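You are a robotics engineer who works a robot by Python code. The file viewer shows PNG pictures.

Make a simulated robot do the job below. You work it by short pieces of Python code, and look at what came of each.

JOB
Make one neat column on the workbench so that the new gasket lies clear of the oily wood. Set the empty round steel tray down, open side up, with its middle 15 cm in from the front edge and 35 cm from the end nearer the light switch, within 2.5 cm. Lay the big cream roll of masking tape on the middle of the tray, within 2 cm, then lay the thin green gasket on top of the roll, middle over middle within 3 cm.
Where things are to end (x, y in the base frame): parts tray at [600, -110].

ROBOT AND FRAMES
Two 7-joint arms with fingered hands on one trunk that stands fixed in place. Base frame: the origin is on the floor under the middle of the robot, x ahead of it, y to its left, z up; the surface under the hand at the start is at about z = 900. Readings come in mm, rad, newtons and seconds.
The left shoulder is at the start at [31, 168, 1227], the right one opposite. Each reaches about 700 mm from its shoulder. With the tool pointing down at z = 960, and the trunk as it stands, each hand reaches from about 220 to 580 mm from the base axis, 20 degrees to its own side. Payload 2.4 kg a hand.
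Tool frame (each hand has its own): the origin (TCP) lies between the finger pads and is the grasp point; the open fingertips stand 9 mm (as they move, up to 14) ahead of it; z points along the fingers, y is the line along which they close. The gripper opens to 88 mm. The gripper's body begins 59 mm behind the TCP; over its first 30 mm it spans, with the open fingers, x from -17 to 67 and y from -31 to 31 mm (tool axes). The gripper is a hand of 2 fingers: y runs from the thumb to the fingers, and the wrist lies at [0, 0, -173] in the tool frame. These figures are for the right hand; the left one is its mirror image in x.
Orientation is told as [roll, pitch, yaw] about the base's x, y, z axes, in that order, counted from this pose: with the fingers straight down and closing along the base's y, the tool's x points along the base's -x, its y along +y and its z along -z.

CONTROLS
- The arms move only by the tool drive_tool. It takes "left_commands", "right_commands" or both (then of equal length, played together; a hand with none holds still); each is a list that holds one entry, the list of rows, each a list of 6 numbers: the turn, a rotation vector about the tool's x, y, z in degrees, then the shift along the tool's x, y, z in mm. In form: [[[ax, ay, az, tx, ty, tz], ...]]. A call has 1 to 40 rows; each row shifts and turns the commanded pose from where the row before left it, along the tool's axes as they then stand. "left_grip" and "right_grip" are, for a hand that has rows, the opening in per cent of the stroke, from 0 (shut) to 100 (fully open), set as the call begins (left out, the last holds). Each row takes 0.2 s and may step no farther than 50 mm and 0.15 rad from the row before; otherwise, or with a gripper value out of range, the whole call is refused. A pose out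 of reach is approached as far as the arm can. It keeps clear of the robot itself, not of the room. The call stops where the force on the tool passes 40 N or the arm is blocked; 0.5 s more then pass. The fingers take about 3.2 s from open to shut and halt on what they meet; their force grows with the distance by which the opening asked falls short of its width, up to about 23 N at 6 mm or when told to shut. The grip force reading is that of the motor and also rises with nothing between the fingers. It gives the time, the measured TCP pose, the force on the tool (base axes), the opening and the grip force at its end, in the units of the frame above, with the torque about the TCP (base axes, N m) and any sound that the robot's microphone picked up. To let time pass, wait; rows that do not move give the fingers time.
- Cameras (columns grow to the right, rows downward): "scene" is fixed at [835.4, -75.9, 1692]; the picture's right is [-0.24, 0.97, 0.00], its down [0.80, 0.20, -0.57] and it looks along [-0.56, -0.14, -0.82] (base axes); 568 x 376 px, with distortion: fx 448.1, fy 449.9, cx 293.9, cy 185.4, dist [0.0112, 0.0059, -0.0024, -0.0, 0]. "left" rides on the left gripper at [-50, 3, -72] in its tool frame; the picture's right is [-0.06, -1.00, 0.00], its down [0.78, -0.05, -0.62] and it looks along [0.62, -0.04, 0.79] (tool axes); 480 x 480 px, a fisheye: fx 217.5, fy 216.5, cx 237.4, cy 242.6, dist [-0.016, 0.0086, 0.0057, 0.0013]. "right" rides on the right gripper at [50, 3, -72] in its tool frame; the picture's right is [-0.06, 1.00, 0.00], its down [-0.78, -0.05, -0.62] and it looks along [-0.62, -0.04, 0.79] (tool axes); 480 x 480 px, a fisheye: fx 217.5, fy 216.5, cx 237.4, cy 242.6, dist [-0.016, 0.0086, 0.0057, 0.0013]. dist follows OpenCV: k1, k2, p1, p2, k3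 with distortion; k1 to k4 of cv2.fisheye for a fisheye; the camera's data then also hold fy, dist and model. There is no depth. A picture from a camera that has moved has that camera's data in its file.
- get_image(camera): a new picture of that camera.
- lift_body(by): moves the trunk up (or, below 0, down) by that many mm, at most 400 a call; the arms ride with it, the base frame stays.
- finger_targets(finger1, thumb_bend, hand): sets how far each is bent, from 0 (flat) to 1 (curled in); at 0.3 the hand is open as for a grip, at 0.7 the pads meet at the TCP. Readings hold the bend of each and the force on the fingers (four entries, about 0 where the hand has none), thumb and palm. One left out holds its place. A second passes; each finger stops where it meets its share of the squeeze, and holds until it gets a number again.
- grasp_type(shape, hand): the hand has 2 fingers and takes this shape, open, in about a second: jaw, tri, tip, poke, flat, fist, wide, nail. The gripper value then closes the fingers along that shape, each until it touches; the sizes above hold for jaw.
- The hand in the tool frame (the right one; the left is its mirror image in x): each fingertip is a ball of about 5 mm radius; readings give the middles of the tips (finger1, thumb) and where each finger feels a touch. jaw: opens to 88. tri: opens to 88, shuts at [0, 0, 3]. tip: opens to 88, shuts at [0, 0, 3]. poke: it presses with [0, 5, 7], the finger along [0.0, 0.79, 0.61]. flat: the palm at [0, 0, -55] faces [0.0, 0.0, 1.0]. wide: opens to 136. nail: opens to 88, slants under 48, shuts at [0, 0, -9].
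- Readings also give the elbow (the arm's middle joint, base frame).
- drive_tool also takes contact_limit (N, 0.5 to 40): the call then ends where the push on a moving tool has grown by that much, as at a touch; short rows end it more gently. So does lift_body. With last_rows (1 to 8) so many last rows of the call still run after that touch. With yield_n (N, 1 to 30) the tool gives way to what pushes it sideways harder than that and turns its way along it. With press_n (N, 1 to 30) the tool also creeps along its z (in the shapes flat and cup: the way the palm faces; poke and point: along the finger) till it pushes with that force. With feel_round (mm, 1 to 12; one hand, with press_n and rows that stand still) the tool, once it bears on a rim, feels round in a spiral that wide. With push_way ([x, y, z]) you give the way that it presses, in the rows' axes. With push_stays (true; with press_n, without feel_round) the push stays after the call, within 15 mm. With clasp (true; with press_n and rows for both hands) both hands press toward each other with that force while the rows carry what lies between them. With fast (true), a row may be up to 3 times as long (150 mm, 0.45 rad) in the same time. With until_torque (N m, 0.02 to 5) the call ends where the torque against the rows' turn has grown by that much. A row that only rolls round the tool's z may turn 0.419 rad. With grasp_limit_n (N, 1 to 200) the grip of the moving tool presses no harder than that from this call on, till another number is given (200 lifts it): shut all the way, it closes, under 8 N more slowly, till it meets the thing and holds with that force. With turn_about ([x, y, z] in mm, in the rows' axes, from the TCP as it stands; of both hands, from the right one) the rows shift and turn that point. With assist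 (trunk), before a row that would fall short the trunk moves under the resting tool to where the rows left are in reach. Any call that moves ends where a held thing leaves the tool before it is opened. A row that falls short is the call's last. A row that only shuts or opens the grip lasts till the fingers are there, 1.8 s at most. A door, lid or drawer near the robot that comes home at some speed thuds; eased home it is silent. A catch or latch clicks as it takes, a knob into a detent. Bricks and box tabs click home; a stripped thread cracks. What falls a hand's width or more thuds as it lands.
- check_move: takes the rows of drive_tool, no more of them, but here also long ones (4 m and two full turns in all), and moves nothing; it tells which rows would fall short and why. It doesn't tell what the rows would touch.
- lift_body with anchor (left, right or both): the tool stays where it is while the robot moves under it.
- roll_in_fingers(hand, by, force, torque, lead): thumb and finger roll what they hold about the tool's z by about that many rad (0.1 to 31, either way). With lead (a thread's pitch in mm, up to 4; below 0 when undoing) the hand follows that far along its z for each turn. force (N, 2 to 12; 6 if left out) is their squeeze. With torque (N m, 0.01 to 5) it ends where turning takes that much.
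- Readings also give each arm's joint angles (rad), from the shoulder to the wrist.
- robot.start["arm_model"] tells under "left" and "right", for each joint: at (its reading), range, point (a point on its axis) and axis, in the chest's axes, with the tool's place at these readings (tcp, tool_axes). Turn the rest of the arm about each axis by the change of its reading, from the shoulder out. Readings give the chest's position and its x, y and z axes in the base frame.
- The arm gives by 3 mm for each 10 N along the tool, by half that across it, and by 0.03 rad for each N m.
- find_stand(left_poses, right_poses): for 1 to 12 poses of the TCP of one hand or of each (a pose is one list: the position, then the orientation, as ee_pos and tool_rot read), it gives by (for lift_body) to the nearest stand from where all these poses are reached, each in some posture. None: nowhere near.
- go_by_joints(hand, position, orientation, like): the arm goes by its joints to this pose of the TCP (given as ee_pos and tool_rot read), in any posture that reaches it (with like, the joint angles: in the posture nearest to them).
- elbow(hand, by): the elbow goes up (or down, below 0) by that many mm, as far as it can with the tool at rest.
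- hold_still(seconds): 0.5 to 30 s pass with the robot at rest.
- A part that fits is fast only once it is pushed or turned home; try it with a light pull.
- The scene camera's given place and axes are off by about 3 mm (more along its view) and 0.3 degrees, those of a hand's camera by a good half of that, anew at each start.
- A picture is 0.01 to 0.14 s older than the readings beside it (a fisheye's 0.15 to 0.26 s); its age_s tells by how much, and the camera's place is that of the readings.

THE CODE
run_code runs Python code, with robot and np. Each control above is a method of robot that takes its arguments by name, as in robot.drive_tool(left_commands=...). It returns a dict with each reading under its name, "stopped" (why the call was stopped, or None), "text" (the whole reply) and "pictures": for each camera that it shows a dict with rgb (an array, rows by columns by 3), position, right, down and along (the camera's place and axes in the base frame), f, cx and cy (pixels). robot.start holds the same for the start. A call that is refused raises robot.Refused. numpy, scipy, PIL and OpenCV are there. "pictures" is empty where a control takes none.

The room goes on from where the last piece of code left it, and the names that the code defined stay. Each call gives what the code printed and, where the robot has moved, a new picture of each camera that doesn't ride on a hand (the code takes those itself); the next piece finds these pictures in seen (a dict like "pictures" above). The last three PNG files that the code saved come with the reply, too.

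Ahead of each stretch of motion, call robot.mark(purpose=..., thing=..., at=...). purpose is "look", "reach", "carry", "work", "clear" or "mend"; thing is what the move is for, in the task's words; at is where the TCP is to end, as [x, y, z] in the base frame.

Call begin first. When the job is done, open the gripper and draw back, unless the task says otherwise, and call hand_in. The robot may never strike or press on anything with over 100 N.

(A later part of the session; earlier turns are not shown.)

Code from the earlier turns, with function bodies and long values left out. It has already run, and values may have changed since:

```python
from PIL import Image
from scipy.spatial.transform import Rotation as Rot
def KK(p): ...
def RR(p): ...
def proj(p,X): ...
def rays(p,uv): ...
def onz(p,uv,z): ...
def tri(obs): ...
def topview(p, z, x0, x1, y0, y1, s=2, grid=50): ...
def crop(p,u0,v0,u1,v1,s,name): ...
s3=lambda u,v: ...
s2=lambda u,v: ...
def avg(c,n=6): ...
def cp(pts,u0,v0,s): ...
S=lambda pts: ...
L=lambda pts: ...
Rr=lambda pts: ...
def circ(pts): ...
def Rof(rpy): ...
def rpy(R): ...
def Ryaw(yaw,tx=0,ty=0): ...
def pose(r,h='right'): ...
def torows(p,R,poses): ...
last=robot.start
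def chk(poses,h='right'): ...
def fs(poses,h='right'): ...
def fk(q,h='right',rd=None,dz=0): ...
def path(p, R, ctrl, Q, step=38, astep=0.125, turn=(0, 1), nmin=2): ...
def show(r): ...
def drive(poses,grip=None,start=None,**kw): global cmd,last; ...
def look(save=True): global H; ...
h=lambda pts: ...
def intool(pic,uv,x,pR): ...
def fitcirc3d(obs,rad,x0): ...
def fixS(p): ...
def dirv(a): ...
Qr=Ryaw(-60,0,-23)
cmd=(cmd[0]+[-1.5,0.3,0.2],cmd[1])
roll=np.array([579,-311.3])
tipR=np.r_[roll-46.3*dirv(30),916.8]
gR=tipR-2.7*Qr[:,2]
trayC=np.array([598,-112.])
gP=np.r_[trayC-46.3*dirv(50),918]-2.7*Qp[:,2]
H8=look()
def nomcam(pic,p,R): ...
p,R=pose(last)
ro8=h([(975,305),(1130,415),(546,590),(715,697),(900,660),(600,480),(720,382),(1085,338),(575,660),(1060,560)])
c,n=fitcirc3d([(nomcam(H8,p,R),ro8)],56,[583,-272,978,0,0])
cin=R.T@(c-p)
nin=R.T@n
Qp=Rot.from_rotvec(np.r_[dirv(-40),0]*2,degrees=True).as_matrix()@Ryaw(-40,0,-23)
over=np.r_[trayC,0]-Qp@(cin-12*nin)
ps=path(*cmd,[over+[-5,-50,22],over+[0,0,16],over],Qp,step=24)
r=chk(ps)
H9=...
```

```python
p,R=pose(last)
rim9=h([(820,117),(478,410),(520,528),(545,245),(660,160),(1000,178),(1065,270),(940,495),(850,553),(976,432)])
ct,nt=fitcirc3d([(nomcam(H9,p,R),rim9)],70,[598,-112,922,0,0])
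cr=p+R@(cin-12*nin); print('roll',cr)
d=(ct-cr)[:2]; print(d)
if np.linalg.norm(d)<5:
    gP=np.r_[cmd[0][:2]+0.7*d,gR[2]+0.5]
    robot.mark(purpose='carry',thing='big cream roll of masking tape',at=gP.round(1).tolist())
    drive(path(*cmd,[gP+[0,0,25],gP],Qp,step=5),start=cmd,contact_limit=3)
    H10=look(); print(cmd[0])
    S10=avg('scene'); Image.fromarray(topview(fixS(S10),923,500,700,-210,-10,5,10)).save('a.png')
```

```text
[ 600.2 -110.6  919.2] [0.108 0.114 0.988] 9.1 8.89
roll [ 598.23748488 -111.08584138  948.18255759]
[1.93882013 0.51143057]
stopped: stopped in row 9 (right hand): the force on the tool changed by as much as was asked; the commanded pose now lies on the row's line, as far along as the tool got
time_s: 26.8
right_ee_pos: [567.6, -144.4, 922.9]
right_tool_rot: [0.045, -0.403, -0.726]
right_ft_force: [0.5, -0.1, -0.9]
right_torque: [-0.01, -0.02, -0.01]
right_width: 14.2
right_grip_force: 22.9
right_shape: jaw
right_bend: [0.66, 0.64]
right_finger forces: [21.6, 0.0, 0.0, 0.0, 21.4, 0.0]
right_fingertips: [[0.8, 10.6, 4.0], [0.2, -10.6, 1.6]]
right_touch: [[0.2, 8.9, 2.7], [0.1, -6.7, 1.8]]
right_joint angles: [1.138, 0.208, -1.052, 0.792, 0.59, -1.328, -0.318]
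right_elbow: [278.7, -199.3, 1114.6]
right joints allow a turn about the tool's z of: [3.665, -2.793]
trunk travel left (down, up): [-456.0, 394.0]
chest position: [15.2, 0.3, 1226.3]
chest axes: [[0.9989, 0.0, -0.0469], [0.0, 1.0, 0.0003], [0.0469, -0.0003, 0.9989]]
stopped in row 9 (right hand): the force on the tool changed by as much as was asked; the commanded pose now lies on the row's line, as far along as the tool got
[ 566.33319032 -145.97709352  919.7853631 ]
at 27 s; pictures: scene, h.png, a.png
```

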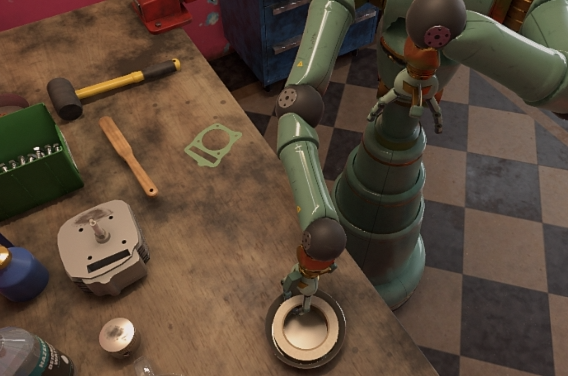

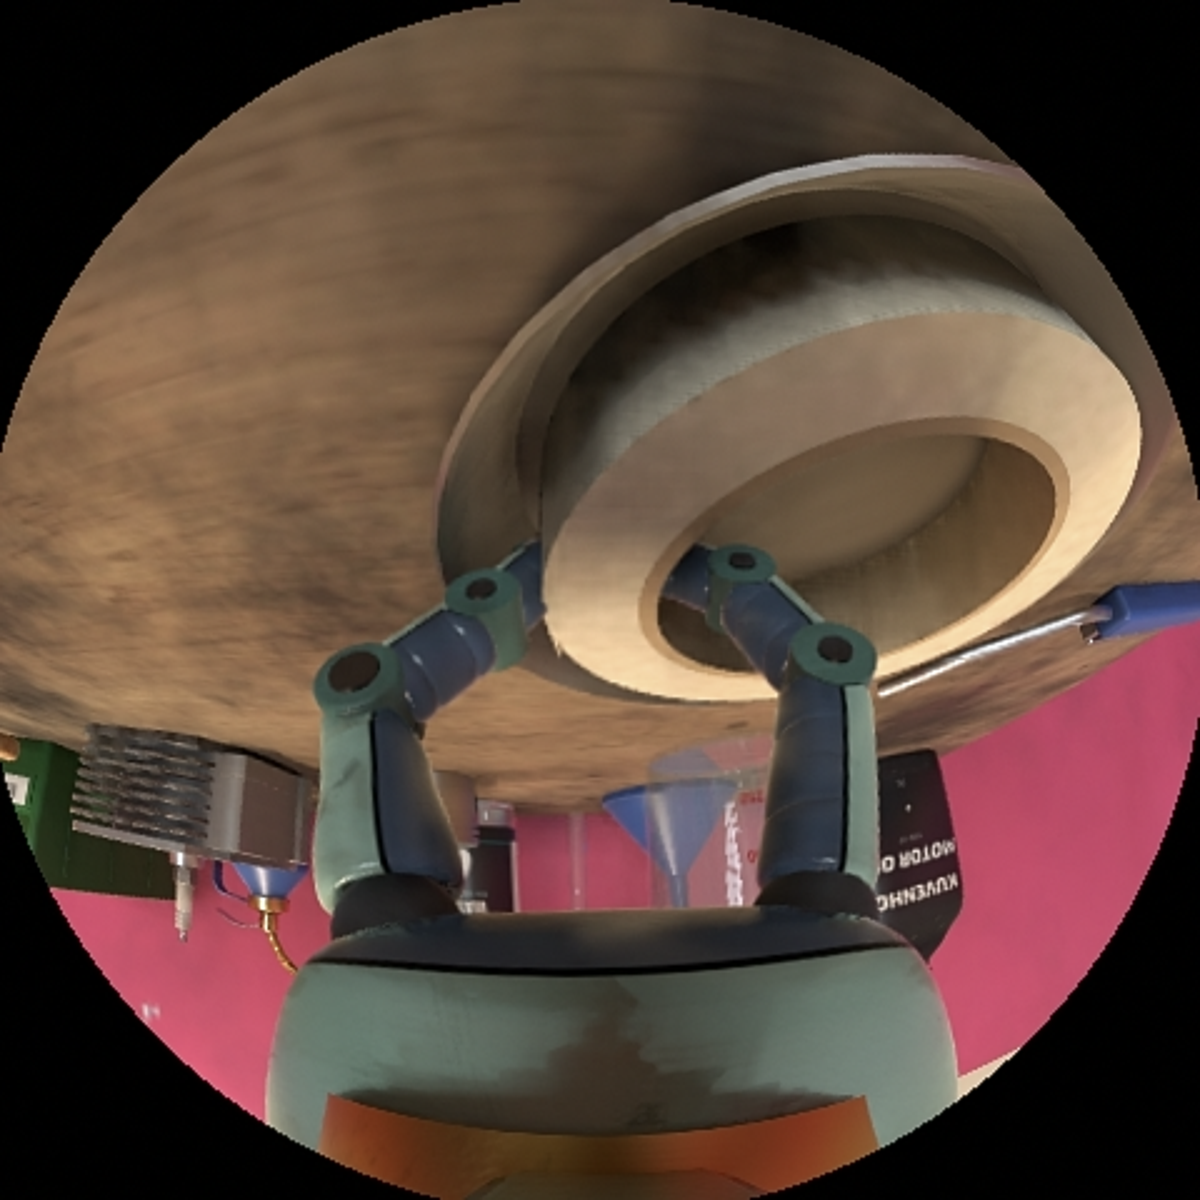

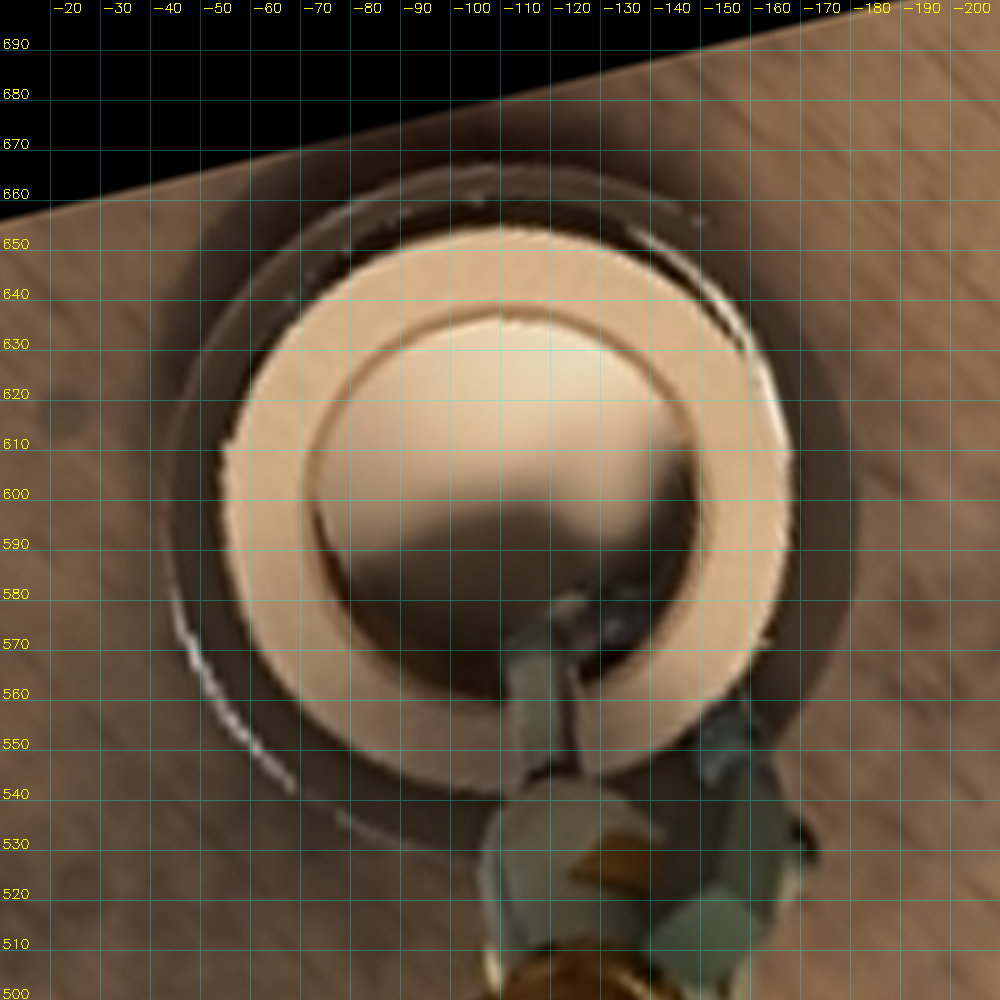

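```python
cmd=(np.array([566.8,-145.2,922.5]),Qp)
Qg=Ryaw(-111); gG=np.array([187.2,-398.6,899.])
preG=gG+[0,0,36]
up=cmd[0]+[-6,3,42]
r=chk([(up,Qp)]+path(up,Qp,[up+[-60,-25,35],preG+[40,20,70],preG],Qg,step=42,turn=(0,0.9))+[(gG,Qg)])
if 'every row is in reach' in r['text']:
    robot.mark(purpose='clear',thing='big cream roll of masking tape',at=up.round(1).tolist())
    drive([cmd],grip=25,start=cmd)
    drive(path(*cmd,[cmd[0]+[0,0,28],up],Qp,step=12),start=cmd)
    H11=look()
    S11=avg('scene'); Image.fromarray(topview(fixS(S11),923,500,700,-210,-10,5,10)).save('a.png')
```

```text
every row is in reach
right fingertips at the last pose, as now bent (base frame): [[198.0, -406.0, 898.0], [178.0, -399.0, 899.0]]
stopped: None
time_s: 28.1
right_ee_pos: [566.5, -145.3, 921.6]
right_tool_rot: [0.044, -0.403, -0.724]
right_ft_force: [0.9, 1.3, 0.5]
right_mean force: [0.9, 0.6, 1.01]
right_torque: [-0.02, 0.04, -0.02]
right_width: 21.1
right_grip_force: 0.1
right_shape: jaw
right_bend: [0.62, 0.6]
right_finger forces: [0.0, 0.0, 0.0, 0.0, 6.3, 0.0]
right_fingertips: [[0.2, 14.2, 2.7], [0.3, -12.9, 0.8]]
right_touch: [-, [1.1, -17.3, -1.7]]
right_joint angles: [1.136, 0.211, -1.052, 0.799, 0.59, -1.333, -0.316]
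right_elbow: [273.7, -202.1, 1113.7]
right joints allow a turn about the tool's z of: [3.665, -2.793]
trunk travel left (down, up): [-456.0, 394.0]
chest position: [15.7, 0.2, 1226.4]
chest axes: [[0.9989, 0.0, -0.0469], [0.0, 1.0, 0.0002], [0.0469, -0.0002, 0.9989]]
stopped: None
time_s: 29.4
right_ee_pos: [561.9, -143.2, 967.5]
right_tool_rot: [0.044, -0.403, -0.724]
right_ft_force: [-0.3, -0.6, 0.4]
right_torque: [-0.02, 0.01, 0.01]
right_width: 23.0
right_grip_force: 0.2
right_shape: jaw
right_bend: [0.61, 0.59]
right_finger forces: [0.1, 0.0, 0.0, 0.0, 0.0, 0.0]
right_fingertips: [[-0.3, 16.1, 2.6], [0.3, -15.8, 3.0]]
right_joint angles: [1.168, 0.274, -1.025, 0.983, 0.609, -1.485, -0.288]
right_elbow: [277.0, -219.0, 1124.4]
right joints allow a turn about the tool's z of: [3.84, -2.793]
trunk travel left (down, up): [-456.0, 394.0]
chest position: [15.5, -0.1, 1226.4]
chest axes: [[0.9989, 0.0, -0.0468], [0.0, 1.0, 0.0004], [0.0468, -0.0004, 0.9989]]
at 29 s; pictures: scene, h.png, a.png
```

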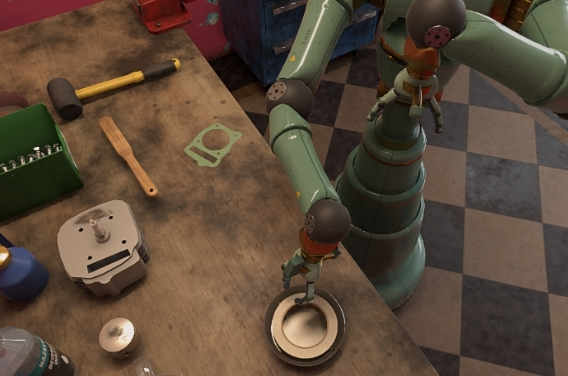

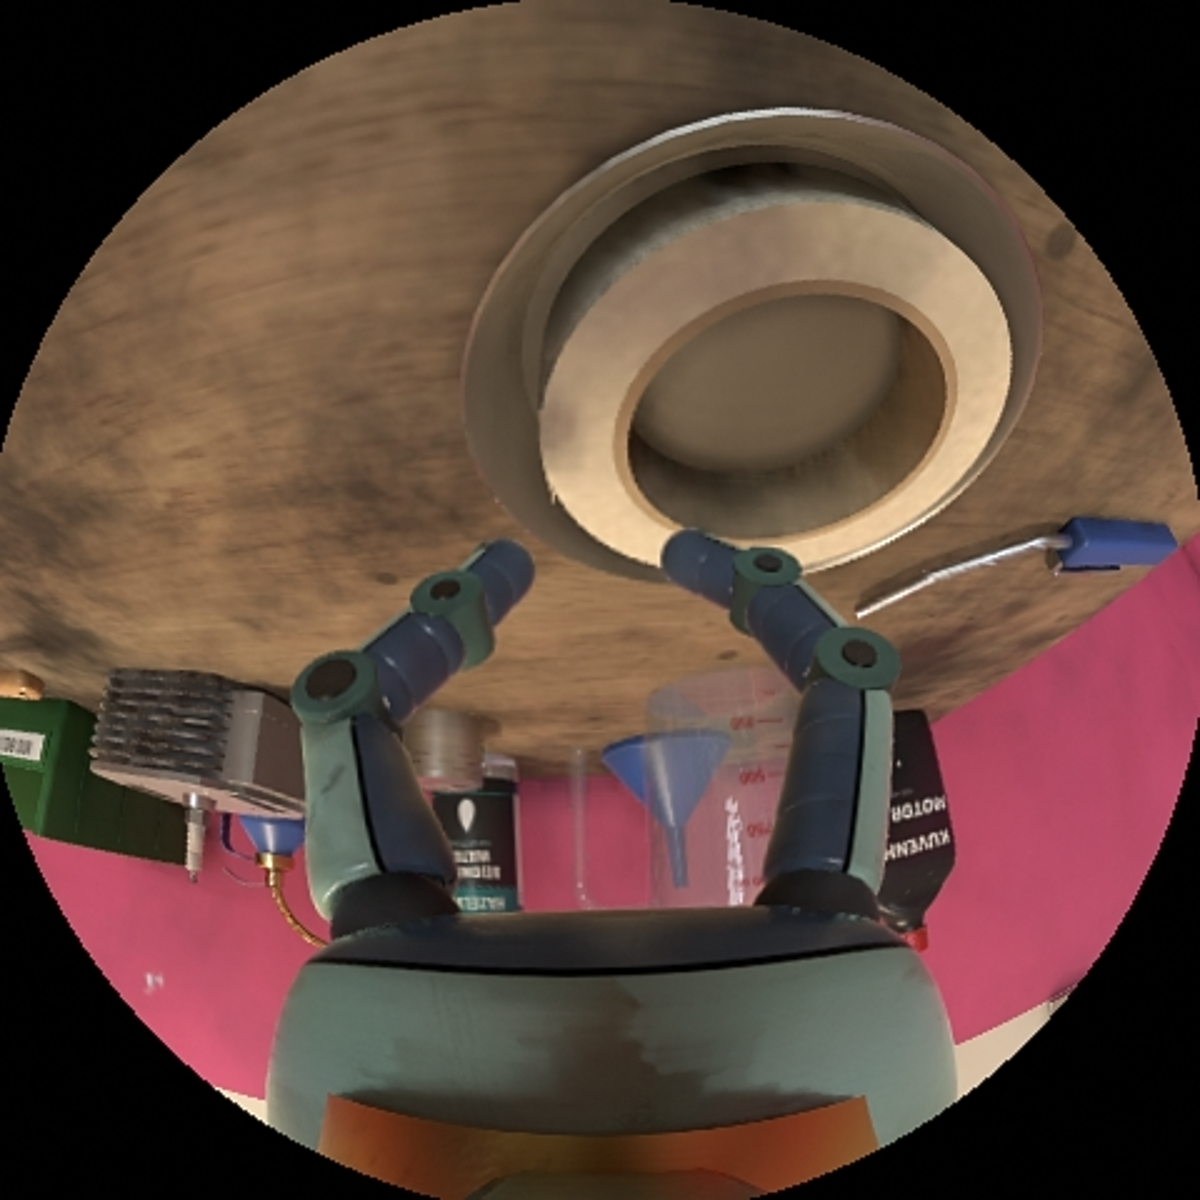

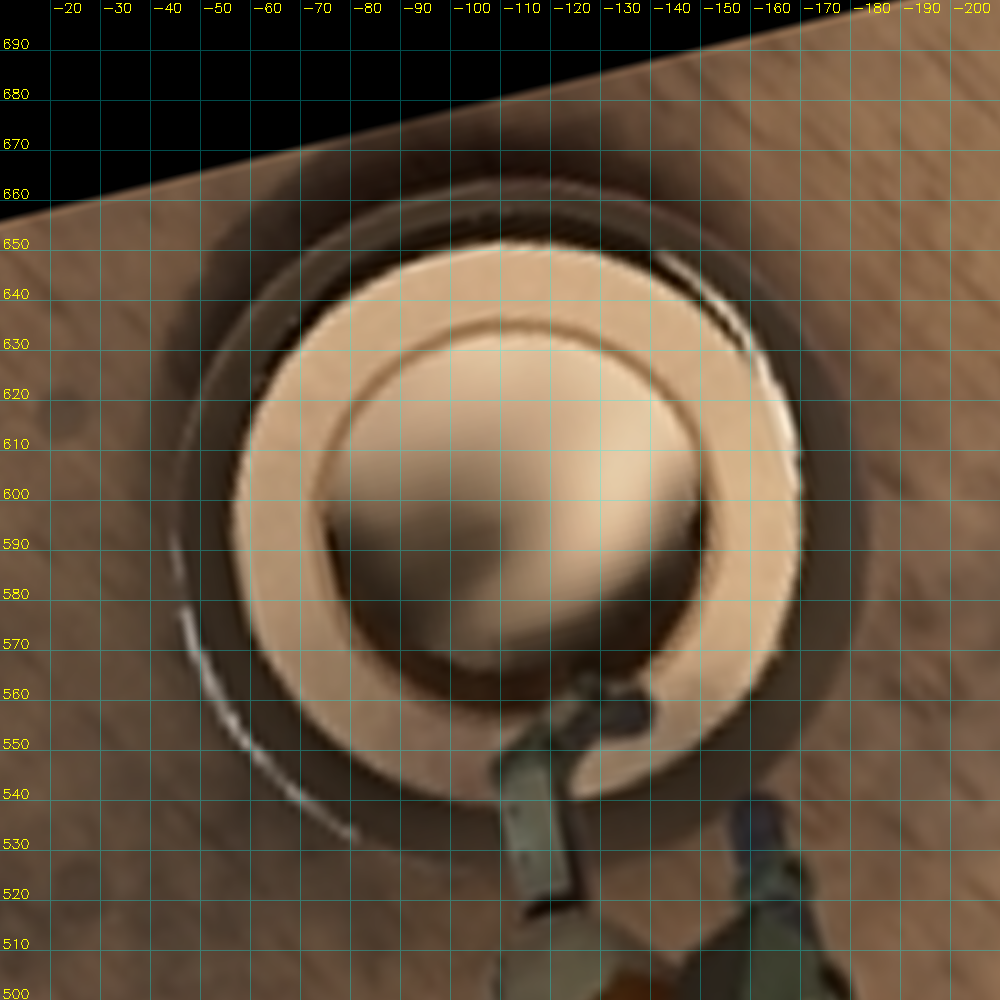

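```python
robot.mark(purpose='reach',thing='thin green gasket',at=gG.round(1).tolist())
last=robot.grasp_type(shape='nail',hand='right'); show(last)
cmd=(cmd[0]+[0.3,0,0.5],cmd[1])
up=cmd[0]
drive(path(*cmd,[up+[-60,-25,35],preG+[40,20,70],preG],Qg,step=42,turn=(0,0.9)),grip=26,start=cmd)
H12=look(); print(cmd[0])
p,R=pose(last)
Image.fromarray(topview(nomcam(H12,p,R),899.5,150,320,-490,-340,6,10)).save('a.png')
crop(H12,170,170,320,300,8,'b.png')
```

```text
stopped: None
time_s: 30.3
right_ee_pos: [561.6, -142.9, 967.3]
right_tool_rot: [0.044, -0.403, -0.724]
right_ft_force: [-0.2, -0.5, -0.1]
right_torque: [-0.01, -0.02, 0.01]
right_width: 87.5
right_grip_force: 0.1
right_shape: nail
right_bend: [0.31, 0.32]
right_finger forces: [0.0, 0.0, 0.0, 0.0, 0.0, 0.0]
right_fingertips: [[0.4, 47.3, 4.0], [0.2, -49.2, 2.8]]
right_joint angles: [1.166, 0.274, -1.026, 0.984, 0.609, -1.487, -0.286]
right_elbow: [275.2, -219.3, 1124.8]
trunk travel left (down, up): [-456.0, 394.0]
chest position: [15.6, -0.1, 1226.4]
chest axes: [[0.9989, 0.0, -0.0469], [0.0, 1.0, 0.0004], [0.0469, -0.0004, 0.9989]]
stopped: None
time_s: 34.2
right_ee_pos: [186.3, -396.4, 930.9]
right_tool_rot: [0.003, 0.004, -1.944]
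right_ft_force: [0.2, 0.6, 0.7]
right_torque: [-0.01, 0.01, -0.01]
right_width: 21.6
right_grip_force: 0.1
right_shape: nail
right_bend: [0.65, 0.42]
right_finger forces: [0.0, 0.0, 0.0, 0.1, 0.1, 0.1]
right_fingertips: [[0.4, 15.6, -9.2], [0.0, -17.6, -8.4]]
right_joint angles: [0.19, 1.955, -1.018, 2.145, 1.45, -0.651, 0.771]
right_elbow: [31.7, -428.2, 1307.7]
right joints allow a turn about the tool's z of: [2.269, -3.665]
trunk travel left (down, up): [-456.0, 394.0]
chest position: [14.8, -2.1, 1224.6]
chest axes: [[0.9989, 0.0001, -0.0458], [0.0, 1.0, 0.0017], [0.0458, -0.0017, 0.9989]]
[ 187.2 -398.6  935. ]
at 34 s; pictures: scene, h.png, a.png, b.png
```

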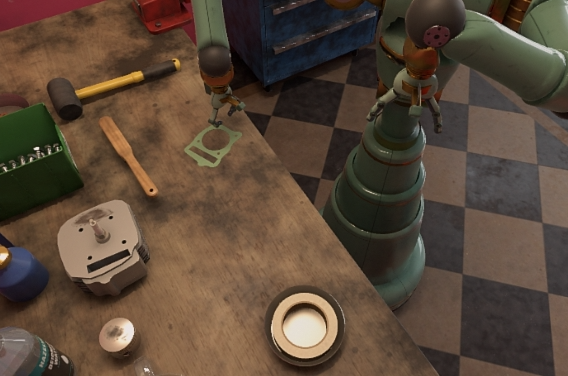

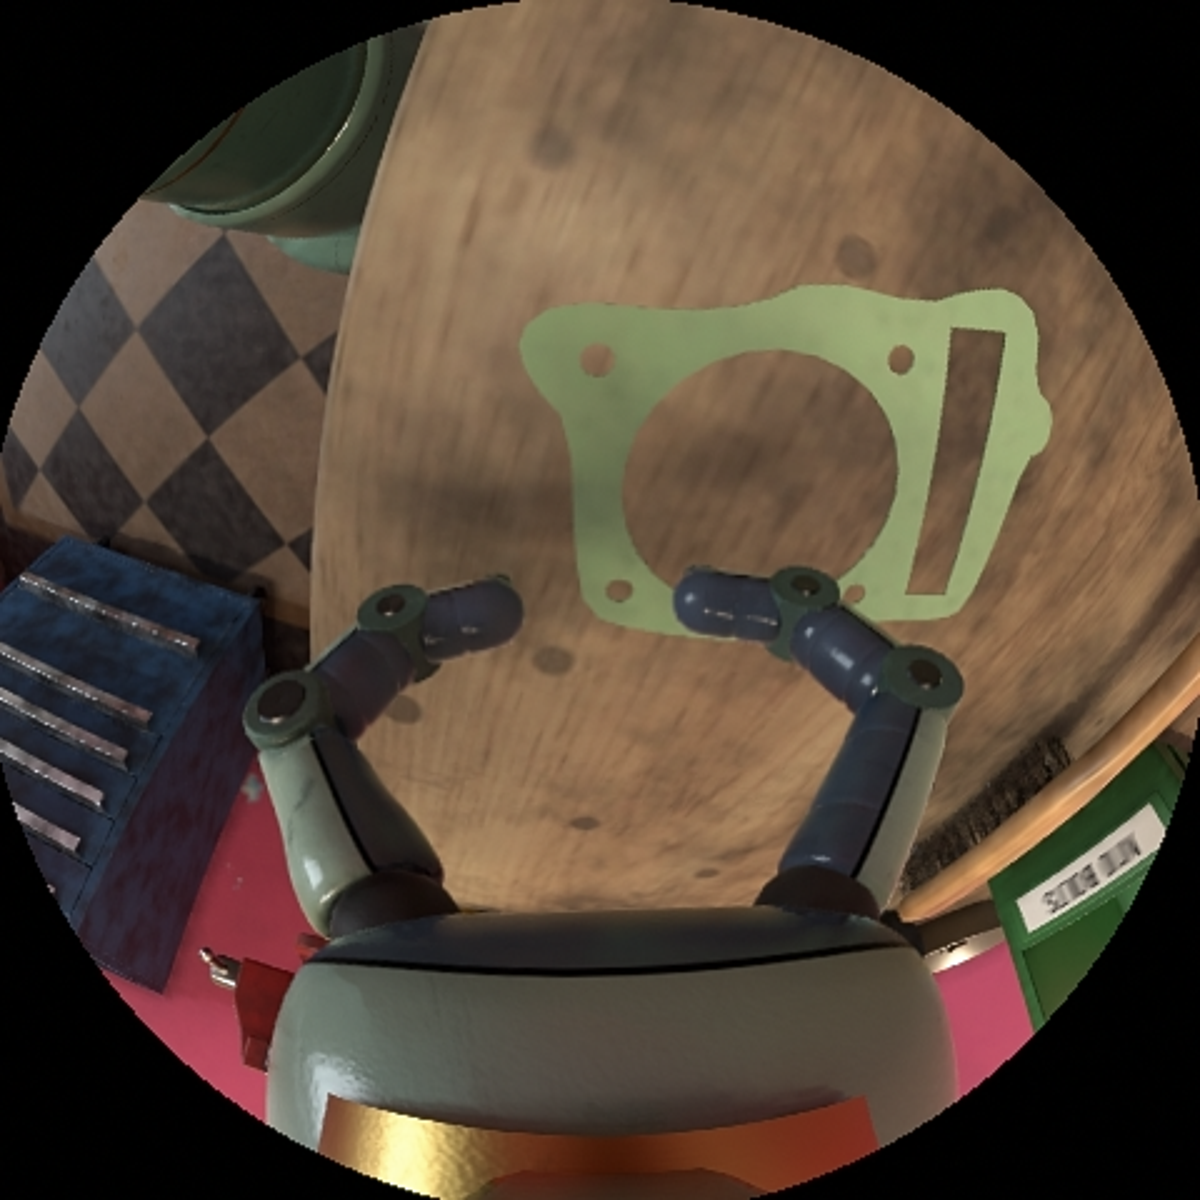

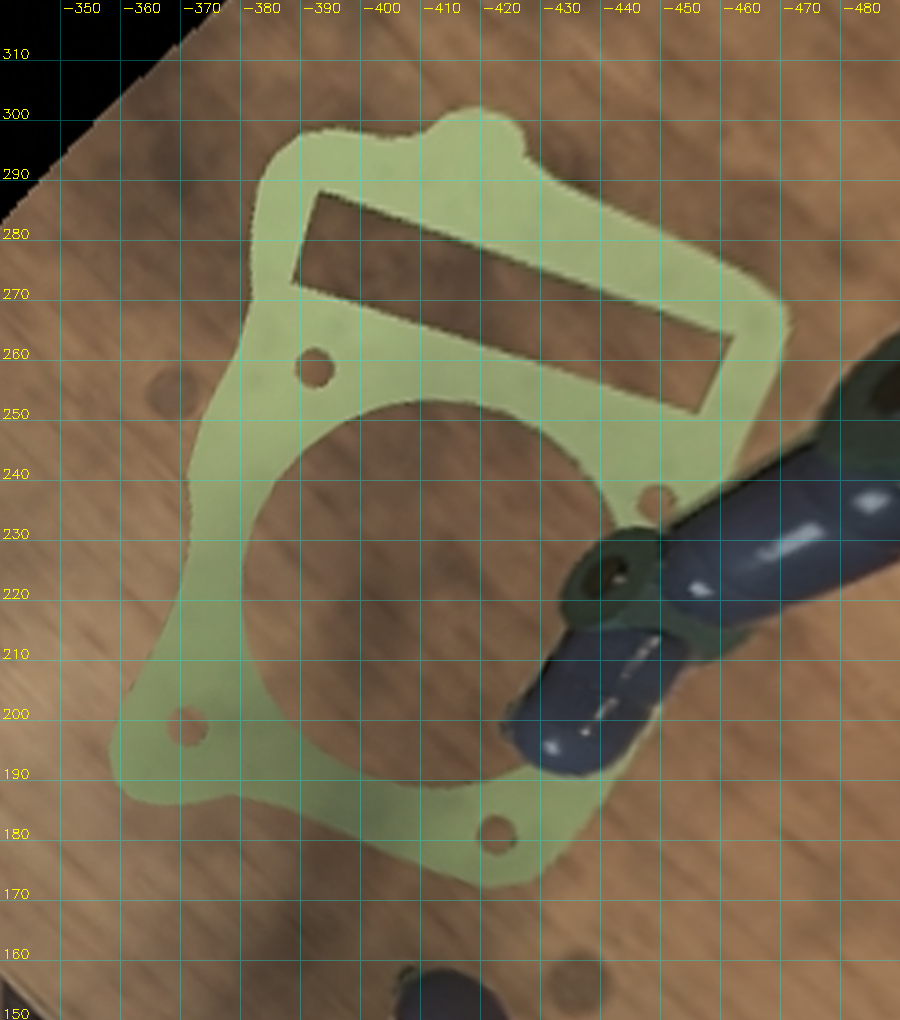

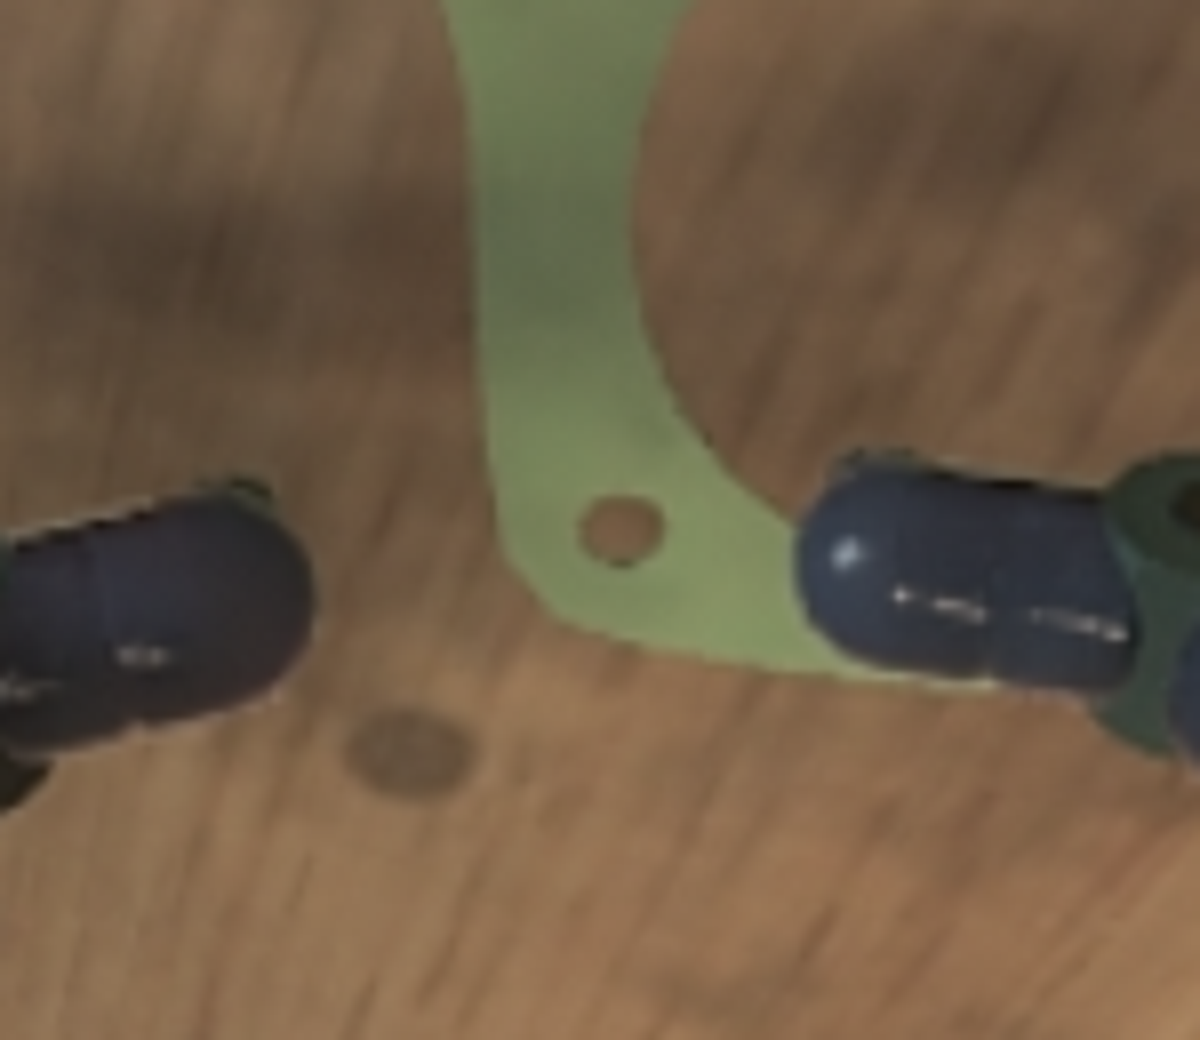

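```python
p,R=pose(last)
cmd=(p+[0.2,-0.4,0.5],R)
gG=np.array([186.8,-399.4,900.])
robot.mark(purpose='reach',thing='thin green gasket',at=[186.8,-399.4,895.5])
drive(path(*cmd,[gG],Qg,step=10),start=cmd)
Z=[0.]*6
last=robot.drive_tool(right_commands=[[Z]*5],press_n=3); show(last)
H13=look()
```

```text
stopped: None
time_s: 35.2
right_ee_pos: [187.9, -400.0, 902.2]
right_tool_rot: [0.001, 0.004, -1.933]
right_ft_force: [0.1, 0.0, 0.5]
right_torque: [-0.01, 0.04, 0.01]
right_width: 21.6
right_grip_force: 0.1
right_shape: nail
right_bend: [0.65, 0.42]
right_finger forces: [0.0, 0.0, 0.0, 0.0, 0.1, 0.0]
right_fingertips: [[0.4, 15.6, -9.2], [0.0, -17.6, -8.4]]
right_joint angles: [0.157, 1.854, -1.028, 2.065, 1.375, -0.639, 0.785]
right_elbow: [39.7, -429.7, 1280.0]
right joints allow a turn about the tool's z of: [2.269, -3.84]
trunk travel left (down, up): [-456.0, 394.0]
chest position: [14.9, -2.3, 1224.6]
chest axes: [[0.9989, 0.0001, -0.0459], [0.0, 1.0, 0.0018], [0.0459, -0.0018, 0.9989]]
stopped: None
time_s: 36.5
right_ee_pos: [185.3, -400.9, 896.0]
right_tool_rot: [0.001, 0.004, -1.933]
right_ft_force: [0.0, 1.0, -0.4]
right_mean force: [-0.02, 0.15, 0.15]
right_torque: [-0.01, 0.02, 0.03]
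right_width: 21.6
right_grip_force: 0.2
right_shape: nail
right_bend: [0.65, 0.42]
right_finger forces: [0.0, 0.0, 0.0, 0.0, 0.2, 0.0]
right_fingertips: [[0.4, 15.6, -9.2], [0.0, -17.6, -8.4]]
right_touch: [-, [-1.3, -16.4, -2.4]]
right_joint angles: [0.152, 1.838, -1.033, 2.054, 1.36, -0.634, 0.792]
right_elbow: [42.5, -438.5, 1276.9]
right joints allow a turn about the tool's z of: [2.094, -3.84]
trunk travel left (down, up): [-456.0, 394.0]
chest position: [14.8, -2.2, 1224.6]
chest axes: [[0.9989, 0.0001, -0.0459], [0.0, 1.0, 0.0017], [0.0459, -0.0017, 0.9989]]
at 37 s; pictures: scene, h.png
```

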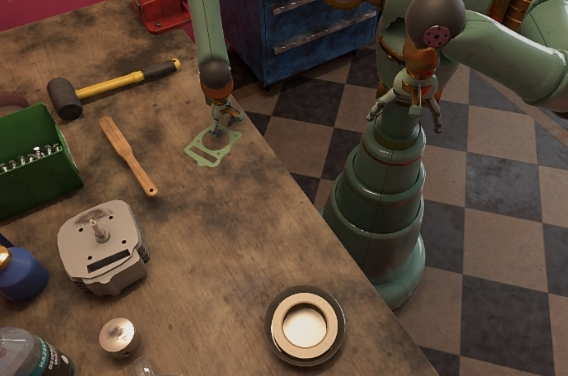

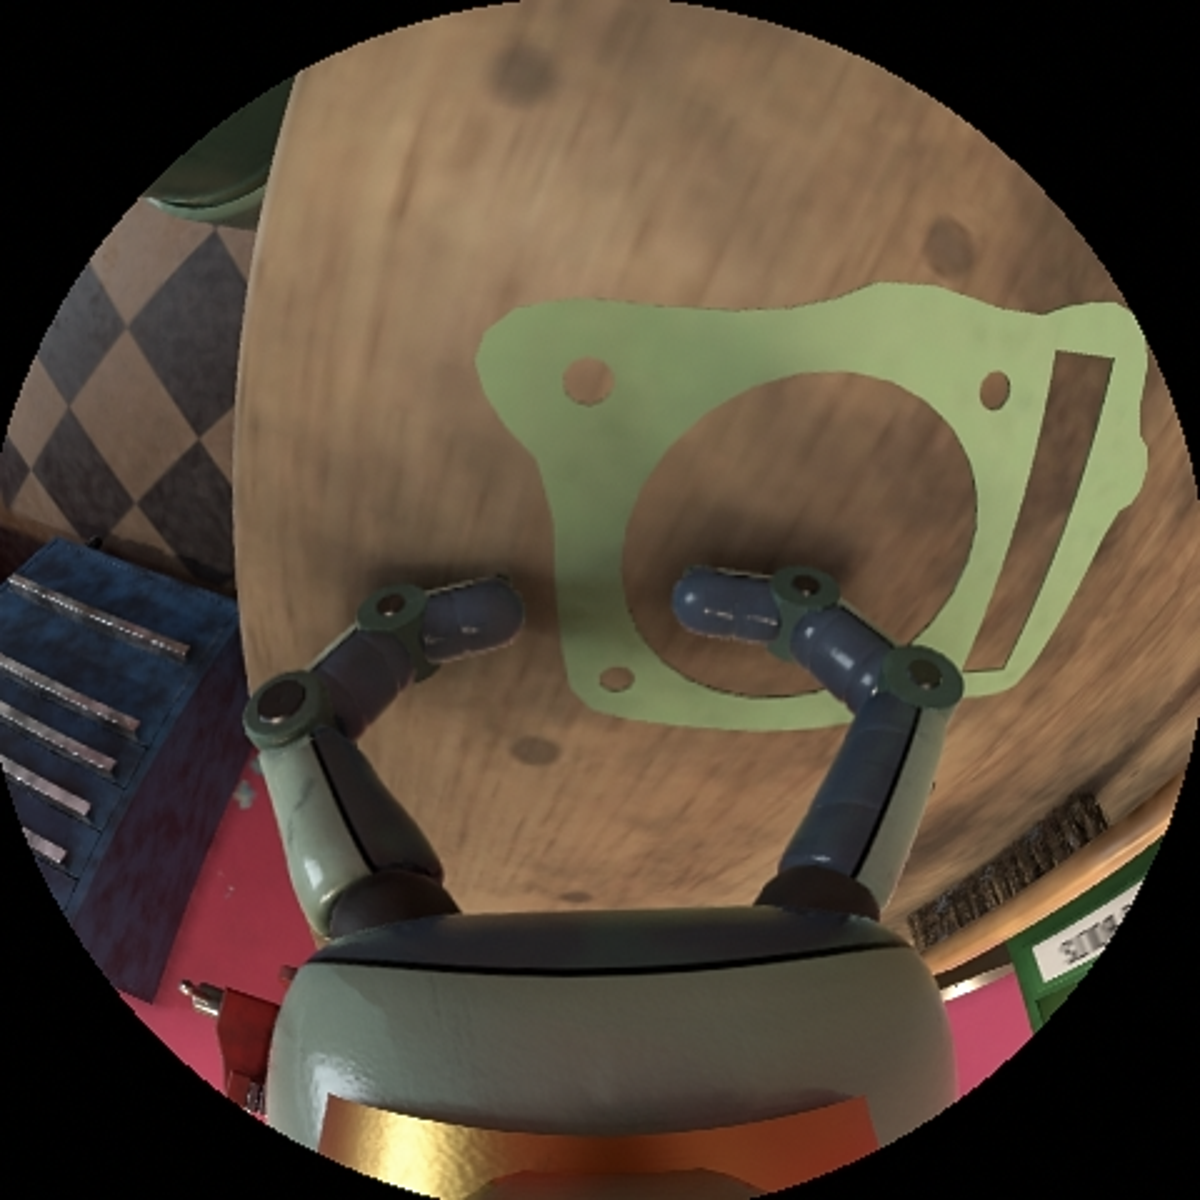

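```python
last=robot.drive_tool(right_commands=[[Z]*6],press_n=3); r1=last
if last['right_mean force'][2]>1.2:
    last=robot.drive_tool(right_commands=[[Z]*8],right_grip=0,grasp_limit_n=5,press_n=3)
show(r1); show(last)
H14=look(); crop(H14,170,170,320,300,8,'b.png')
```

```text
stopped: None
time_s: 38.0
right_ee_pos: [185.7, -400.4, 895.5]
right_tool_rot: [0.001, 0.004, -1.933]
right_ft_force: [1.1, 1.7, 2.6]
right_mean force: [0.09, 0.47, 2.31]
right_torque: [-0.04, 0.04, -0.01]
right_width: 22.8
right_grip_force: 0.0
right_shape: nail
right_bend: [0.66, 0.43]
right_finger forces: [1.4, 0.1, 0.0, 0.0, 1.7, 0.1]
right_fingertips: [[0.4, 15.6, -9.2], [0.0, -17.6, -8.4]]
right_touch: [[0.4, 13.6, -4.1], [-0.3, -15.6, -3.3]]
right_joint angles: [0.152, 1.834, -1.031, 2.053, 1.356, -0.635, 0.794]
right_elbow: [39.0, -434.3, 1272.9]
right joints allow a turn about the tool's z of: [2.094, -3.84]
trunk travel left (down, up): [-456.0, 394.0]
chest position: [14.7, -1.7, 1224.7]
chest axes: [[0.999, 0.0001, -0.0457], [0.0, 1.0, 0.0013], [0.0457, -0.0013, 0.999]]
stopped: None
time_s: 40.8
right_ee_pos: [185.9, -401.1, 895.9]
right_tool_rot: [0.001, 0.004, -1.933]
right_ft_force: [0.2, 0.4, 2.1]
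right_mean force: [0.67, -0.19, 2.5]
right_torque: [0.01, 0.01, -0.04]
right_width: 7.1
right_grip_force: 5.0
right_shape: nail
right_bend: [0.74, 0.96]
right_finger forces: [6.0, 0.0, 0.0, 0.0, 5.2, 0.1]
right_fingertips: [[0.4, 7.5, -8.6], [-0.2, -10.2, -9.1]]
right_touch: [[-1.2, 4.9, -4.6], [-3.5, -8.1, -3.1]]
right_joint angles: [0.152, 1.834, -1.031, 2.053, 1.356, -0.635, 0.794]
right_elbow: [39.0, -434.3, 1272.9]
right joints allow a turn about the tool's z of: [2.094, -3.84]
trunk travel left (down, up): [-456.0, 394.0]
chest position: [14.9, -2.1, 1224.6]
chest axes: [[0.9989, 0.0001, -0.0459], [0.0, 1.0, 0.0016], [0.0459, -0.0016, 0.9989]]
at 41 s; pictures: scene, h.png, b.png
```

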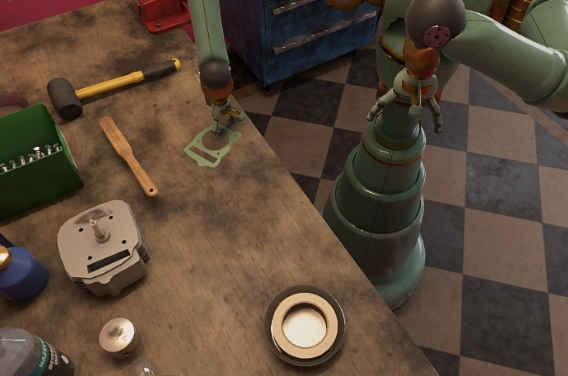

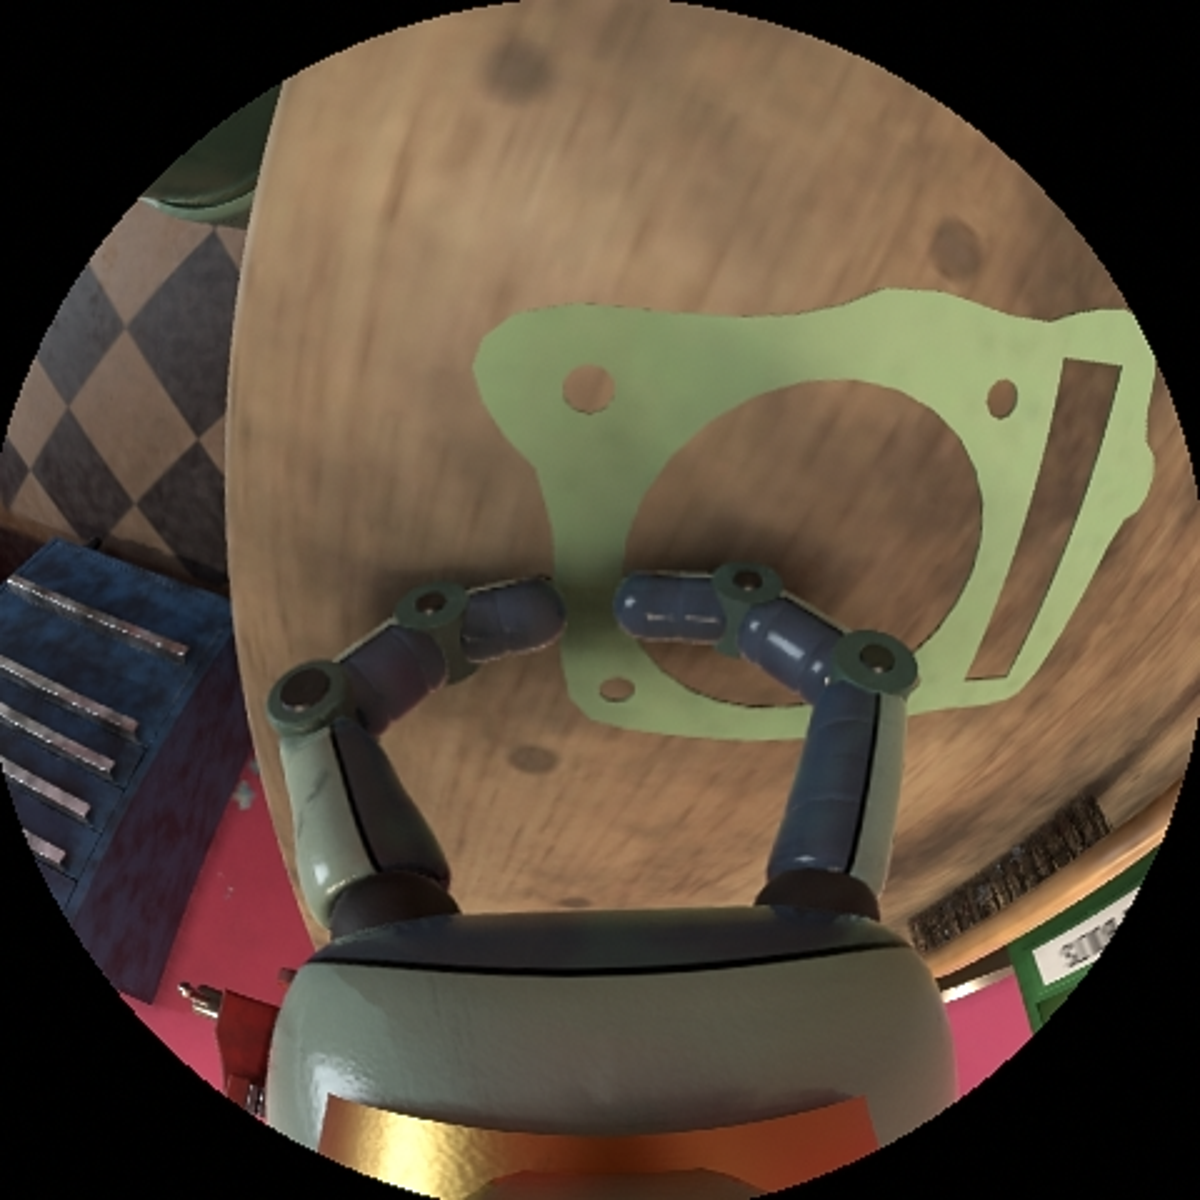

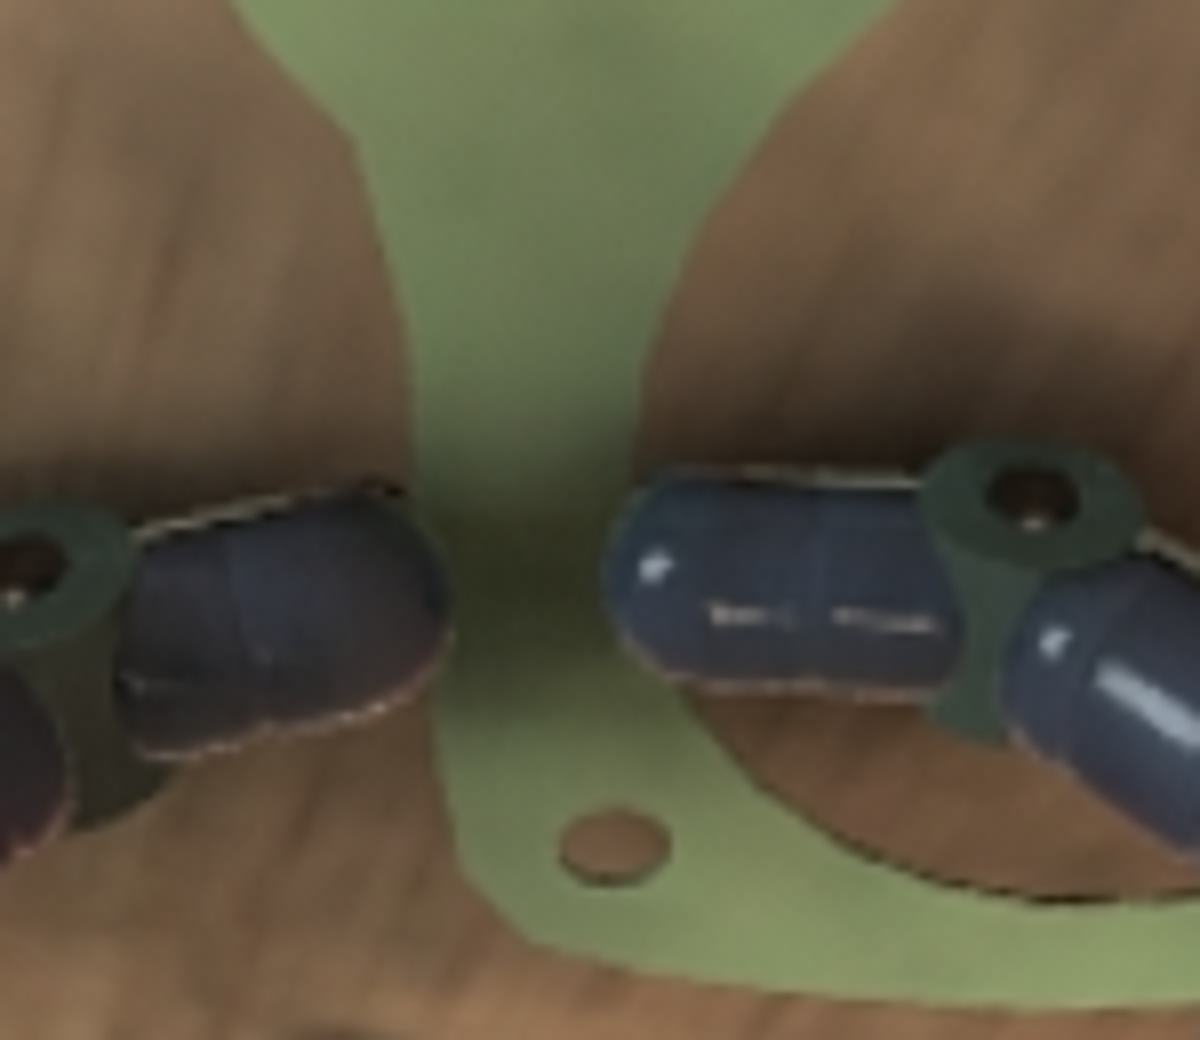

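```python
robot.mark(purpose='carry',thing='thin green gasket',at=[542,-119,921])
last=robot.drive_tool(right_commands=[[[0,0,0,0,0,-d] for d in (4,8,8,8)]]); show(last)
H15=look()
```

```text
stopped: None
time_s: 42.0
right_ee_pos: [185.6, -401.2, 922.7]
right_tool_rot: [0.001, 0.004, -1.933]
right_ft_force: [0.2, -0.1, -0.3]
right_torque: [0.04, 0.0, 0.01]
right_width: 6.4
right_grip_force: 5.2
right_shape: nail
right_bend: [0.74, 0.96]
right_finger forces: [3.7, 0.0, 0.1, 0.0, 3.8, 0.1]
right_fingertips: [[0.4, 7.5, -8.6], [-0.2, -10.2, -9.1]]
right_touch: [[-2.8, 3.6, -3.8], [-2.9, -7.0, -3.5]]
right_joint angles: [0.176, 1.927, -1.021, 2.108, 1.445, -0.642, 0.747]
right_elbow: [34.0, -428.7, 1296.1]
right joints allow a turn about the tool's z of: [2.269, -3.665]
trunk travel left (down, up): [-454.0, 396.0]
chest position: [14.8, -2.1, 1224.6]
chest axes: [[0.9989, 0.0001, -0.0458], [0.0, 1.0, 0.0016], [0.0458, -0.0016, 0.9989]]
at 42 s; pictures: scene, h.png
```

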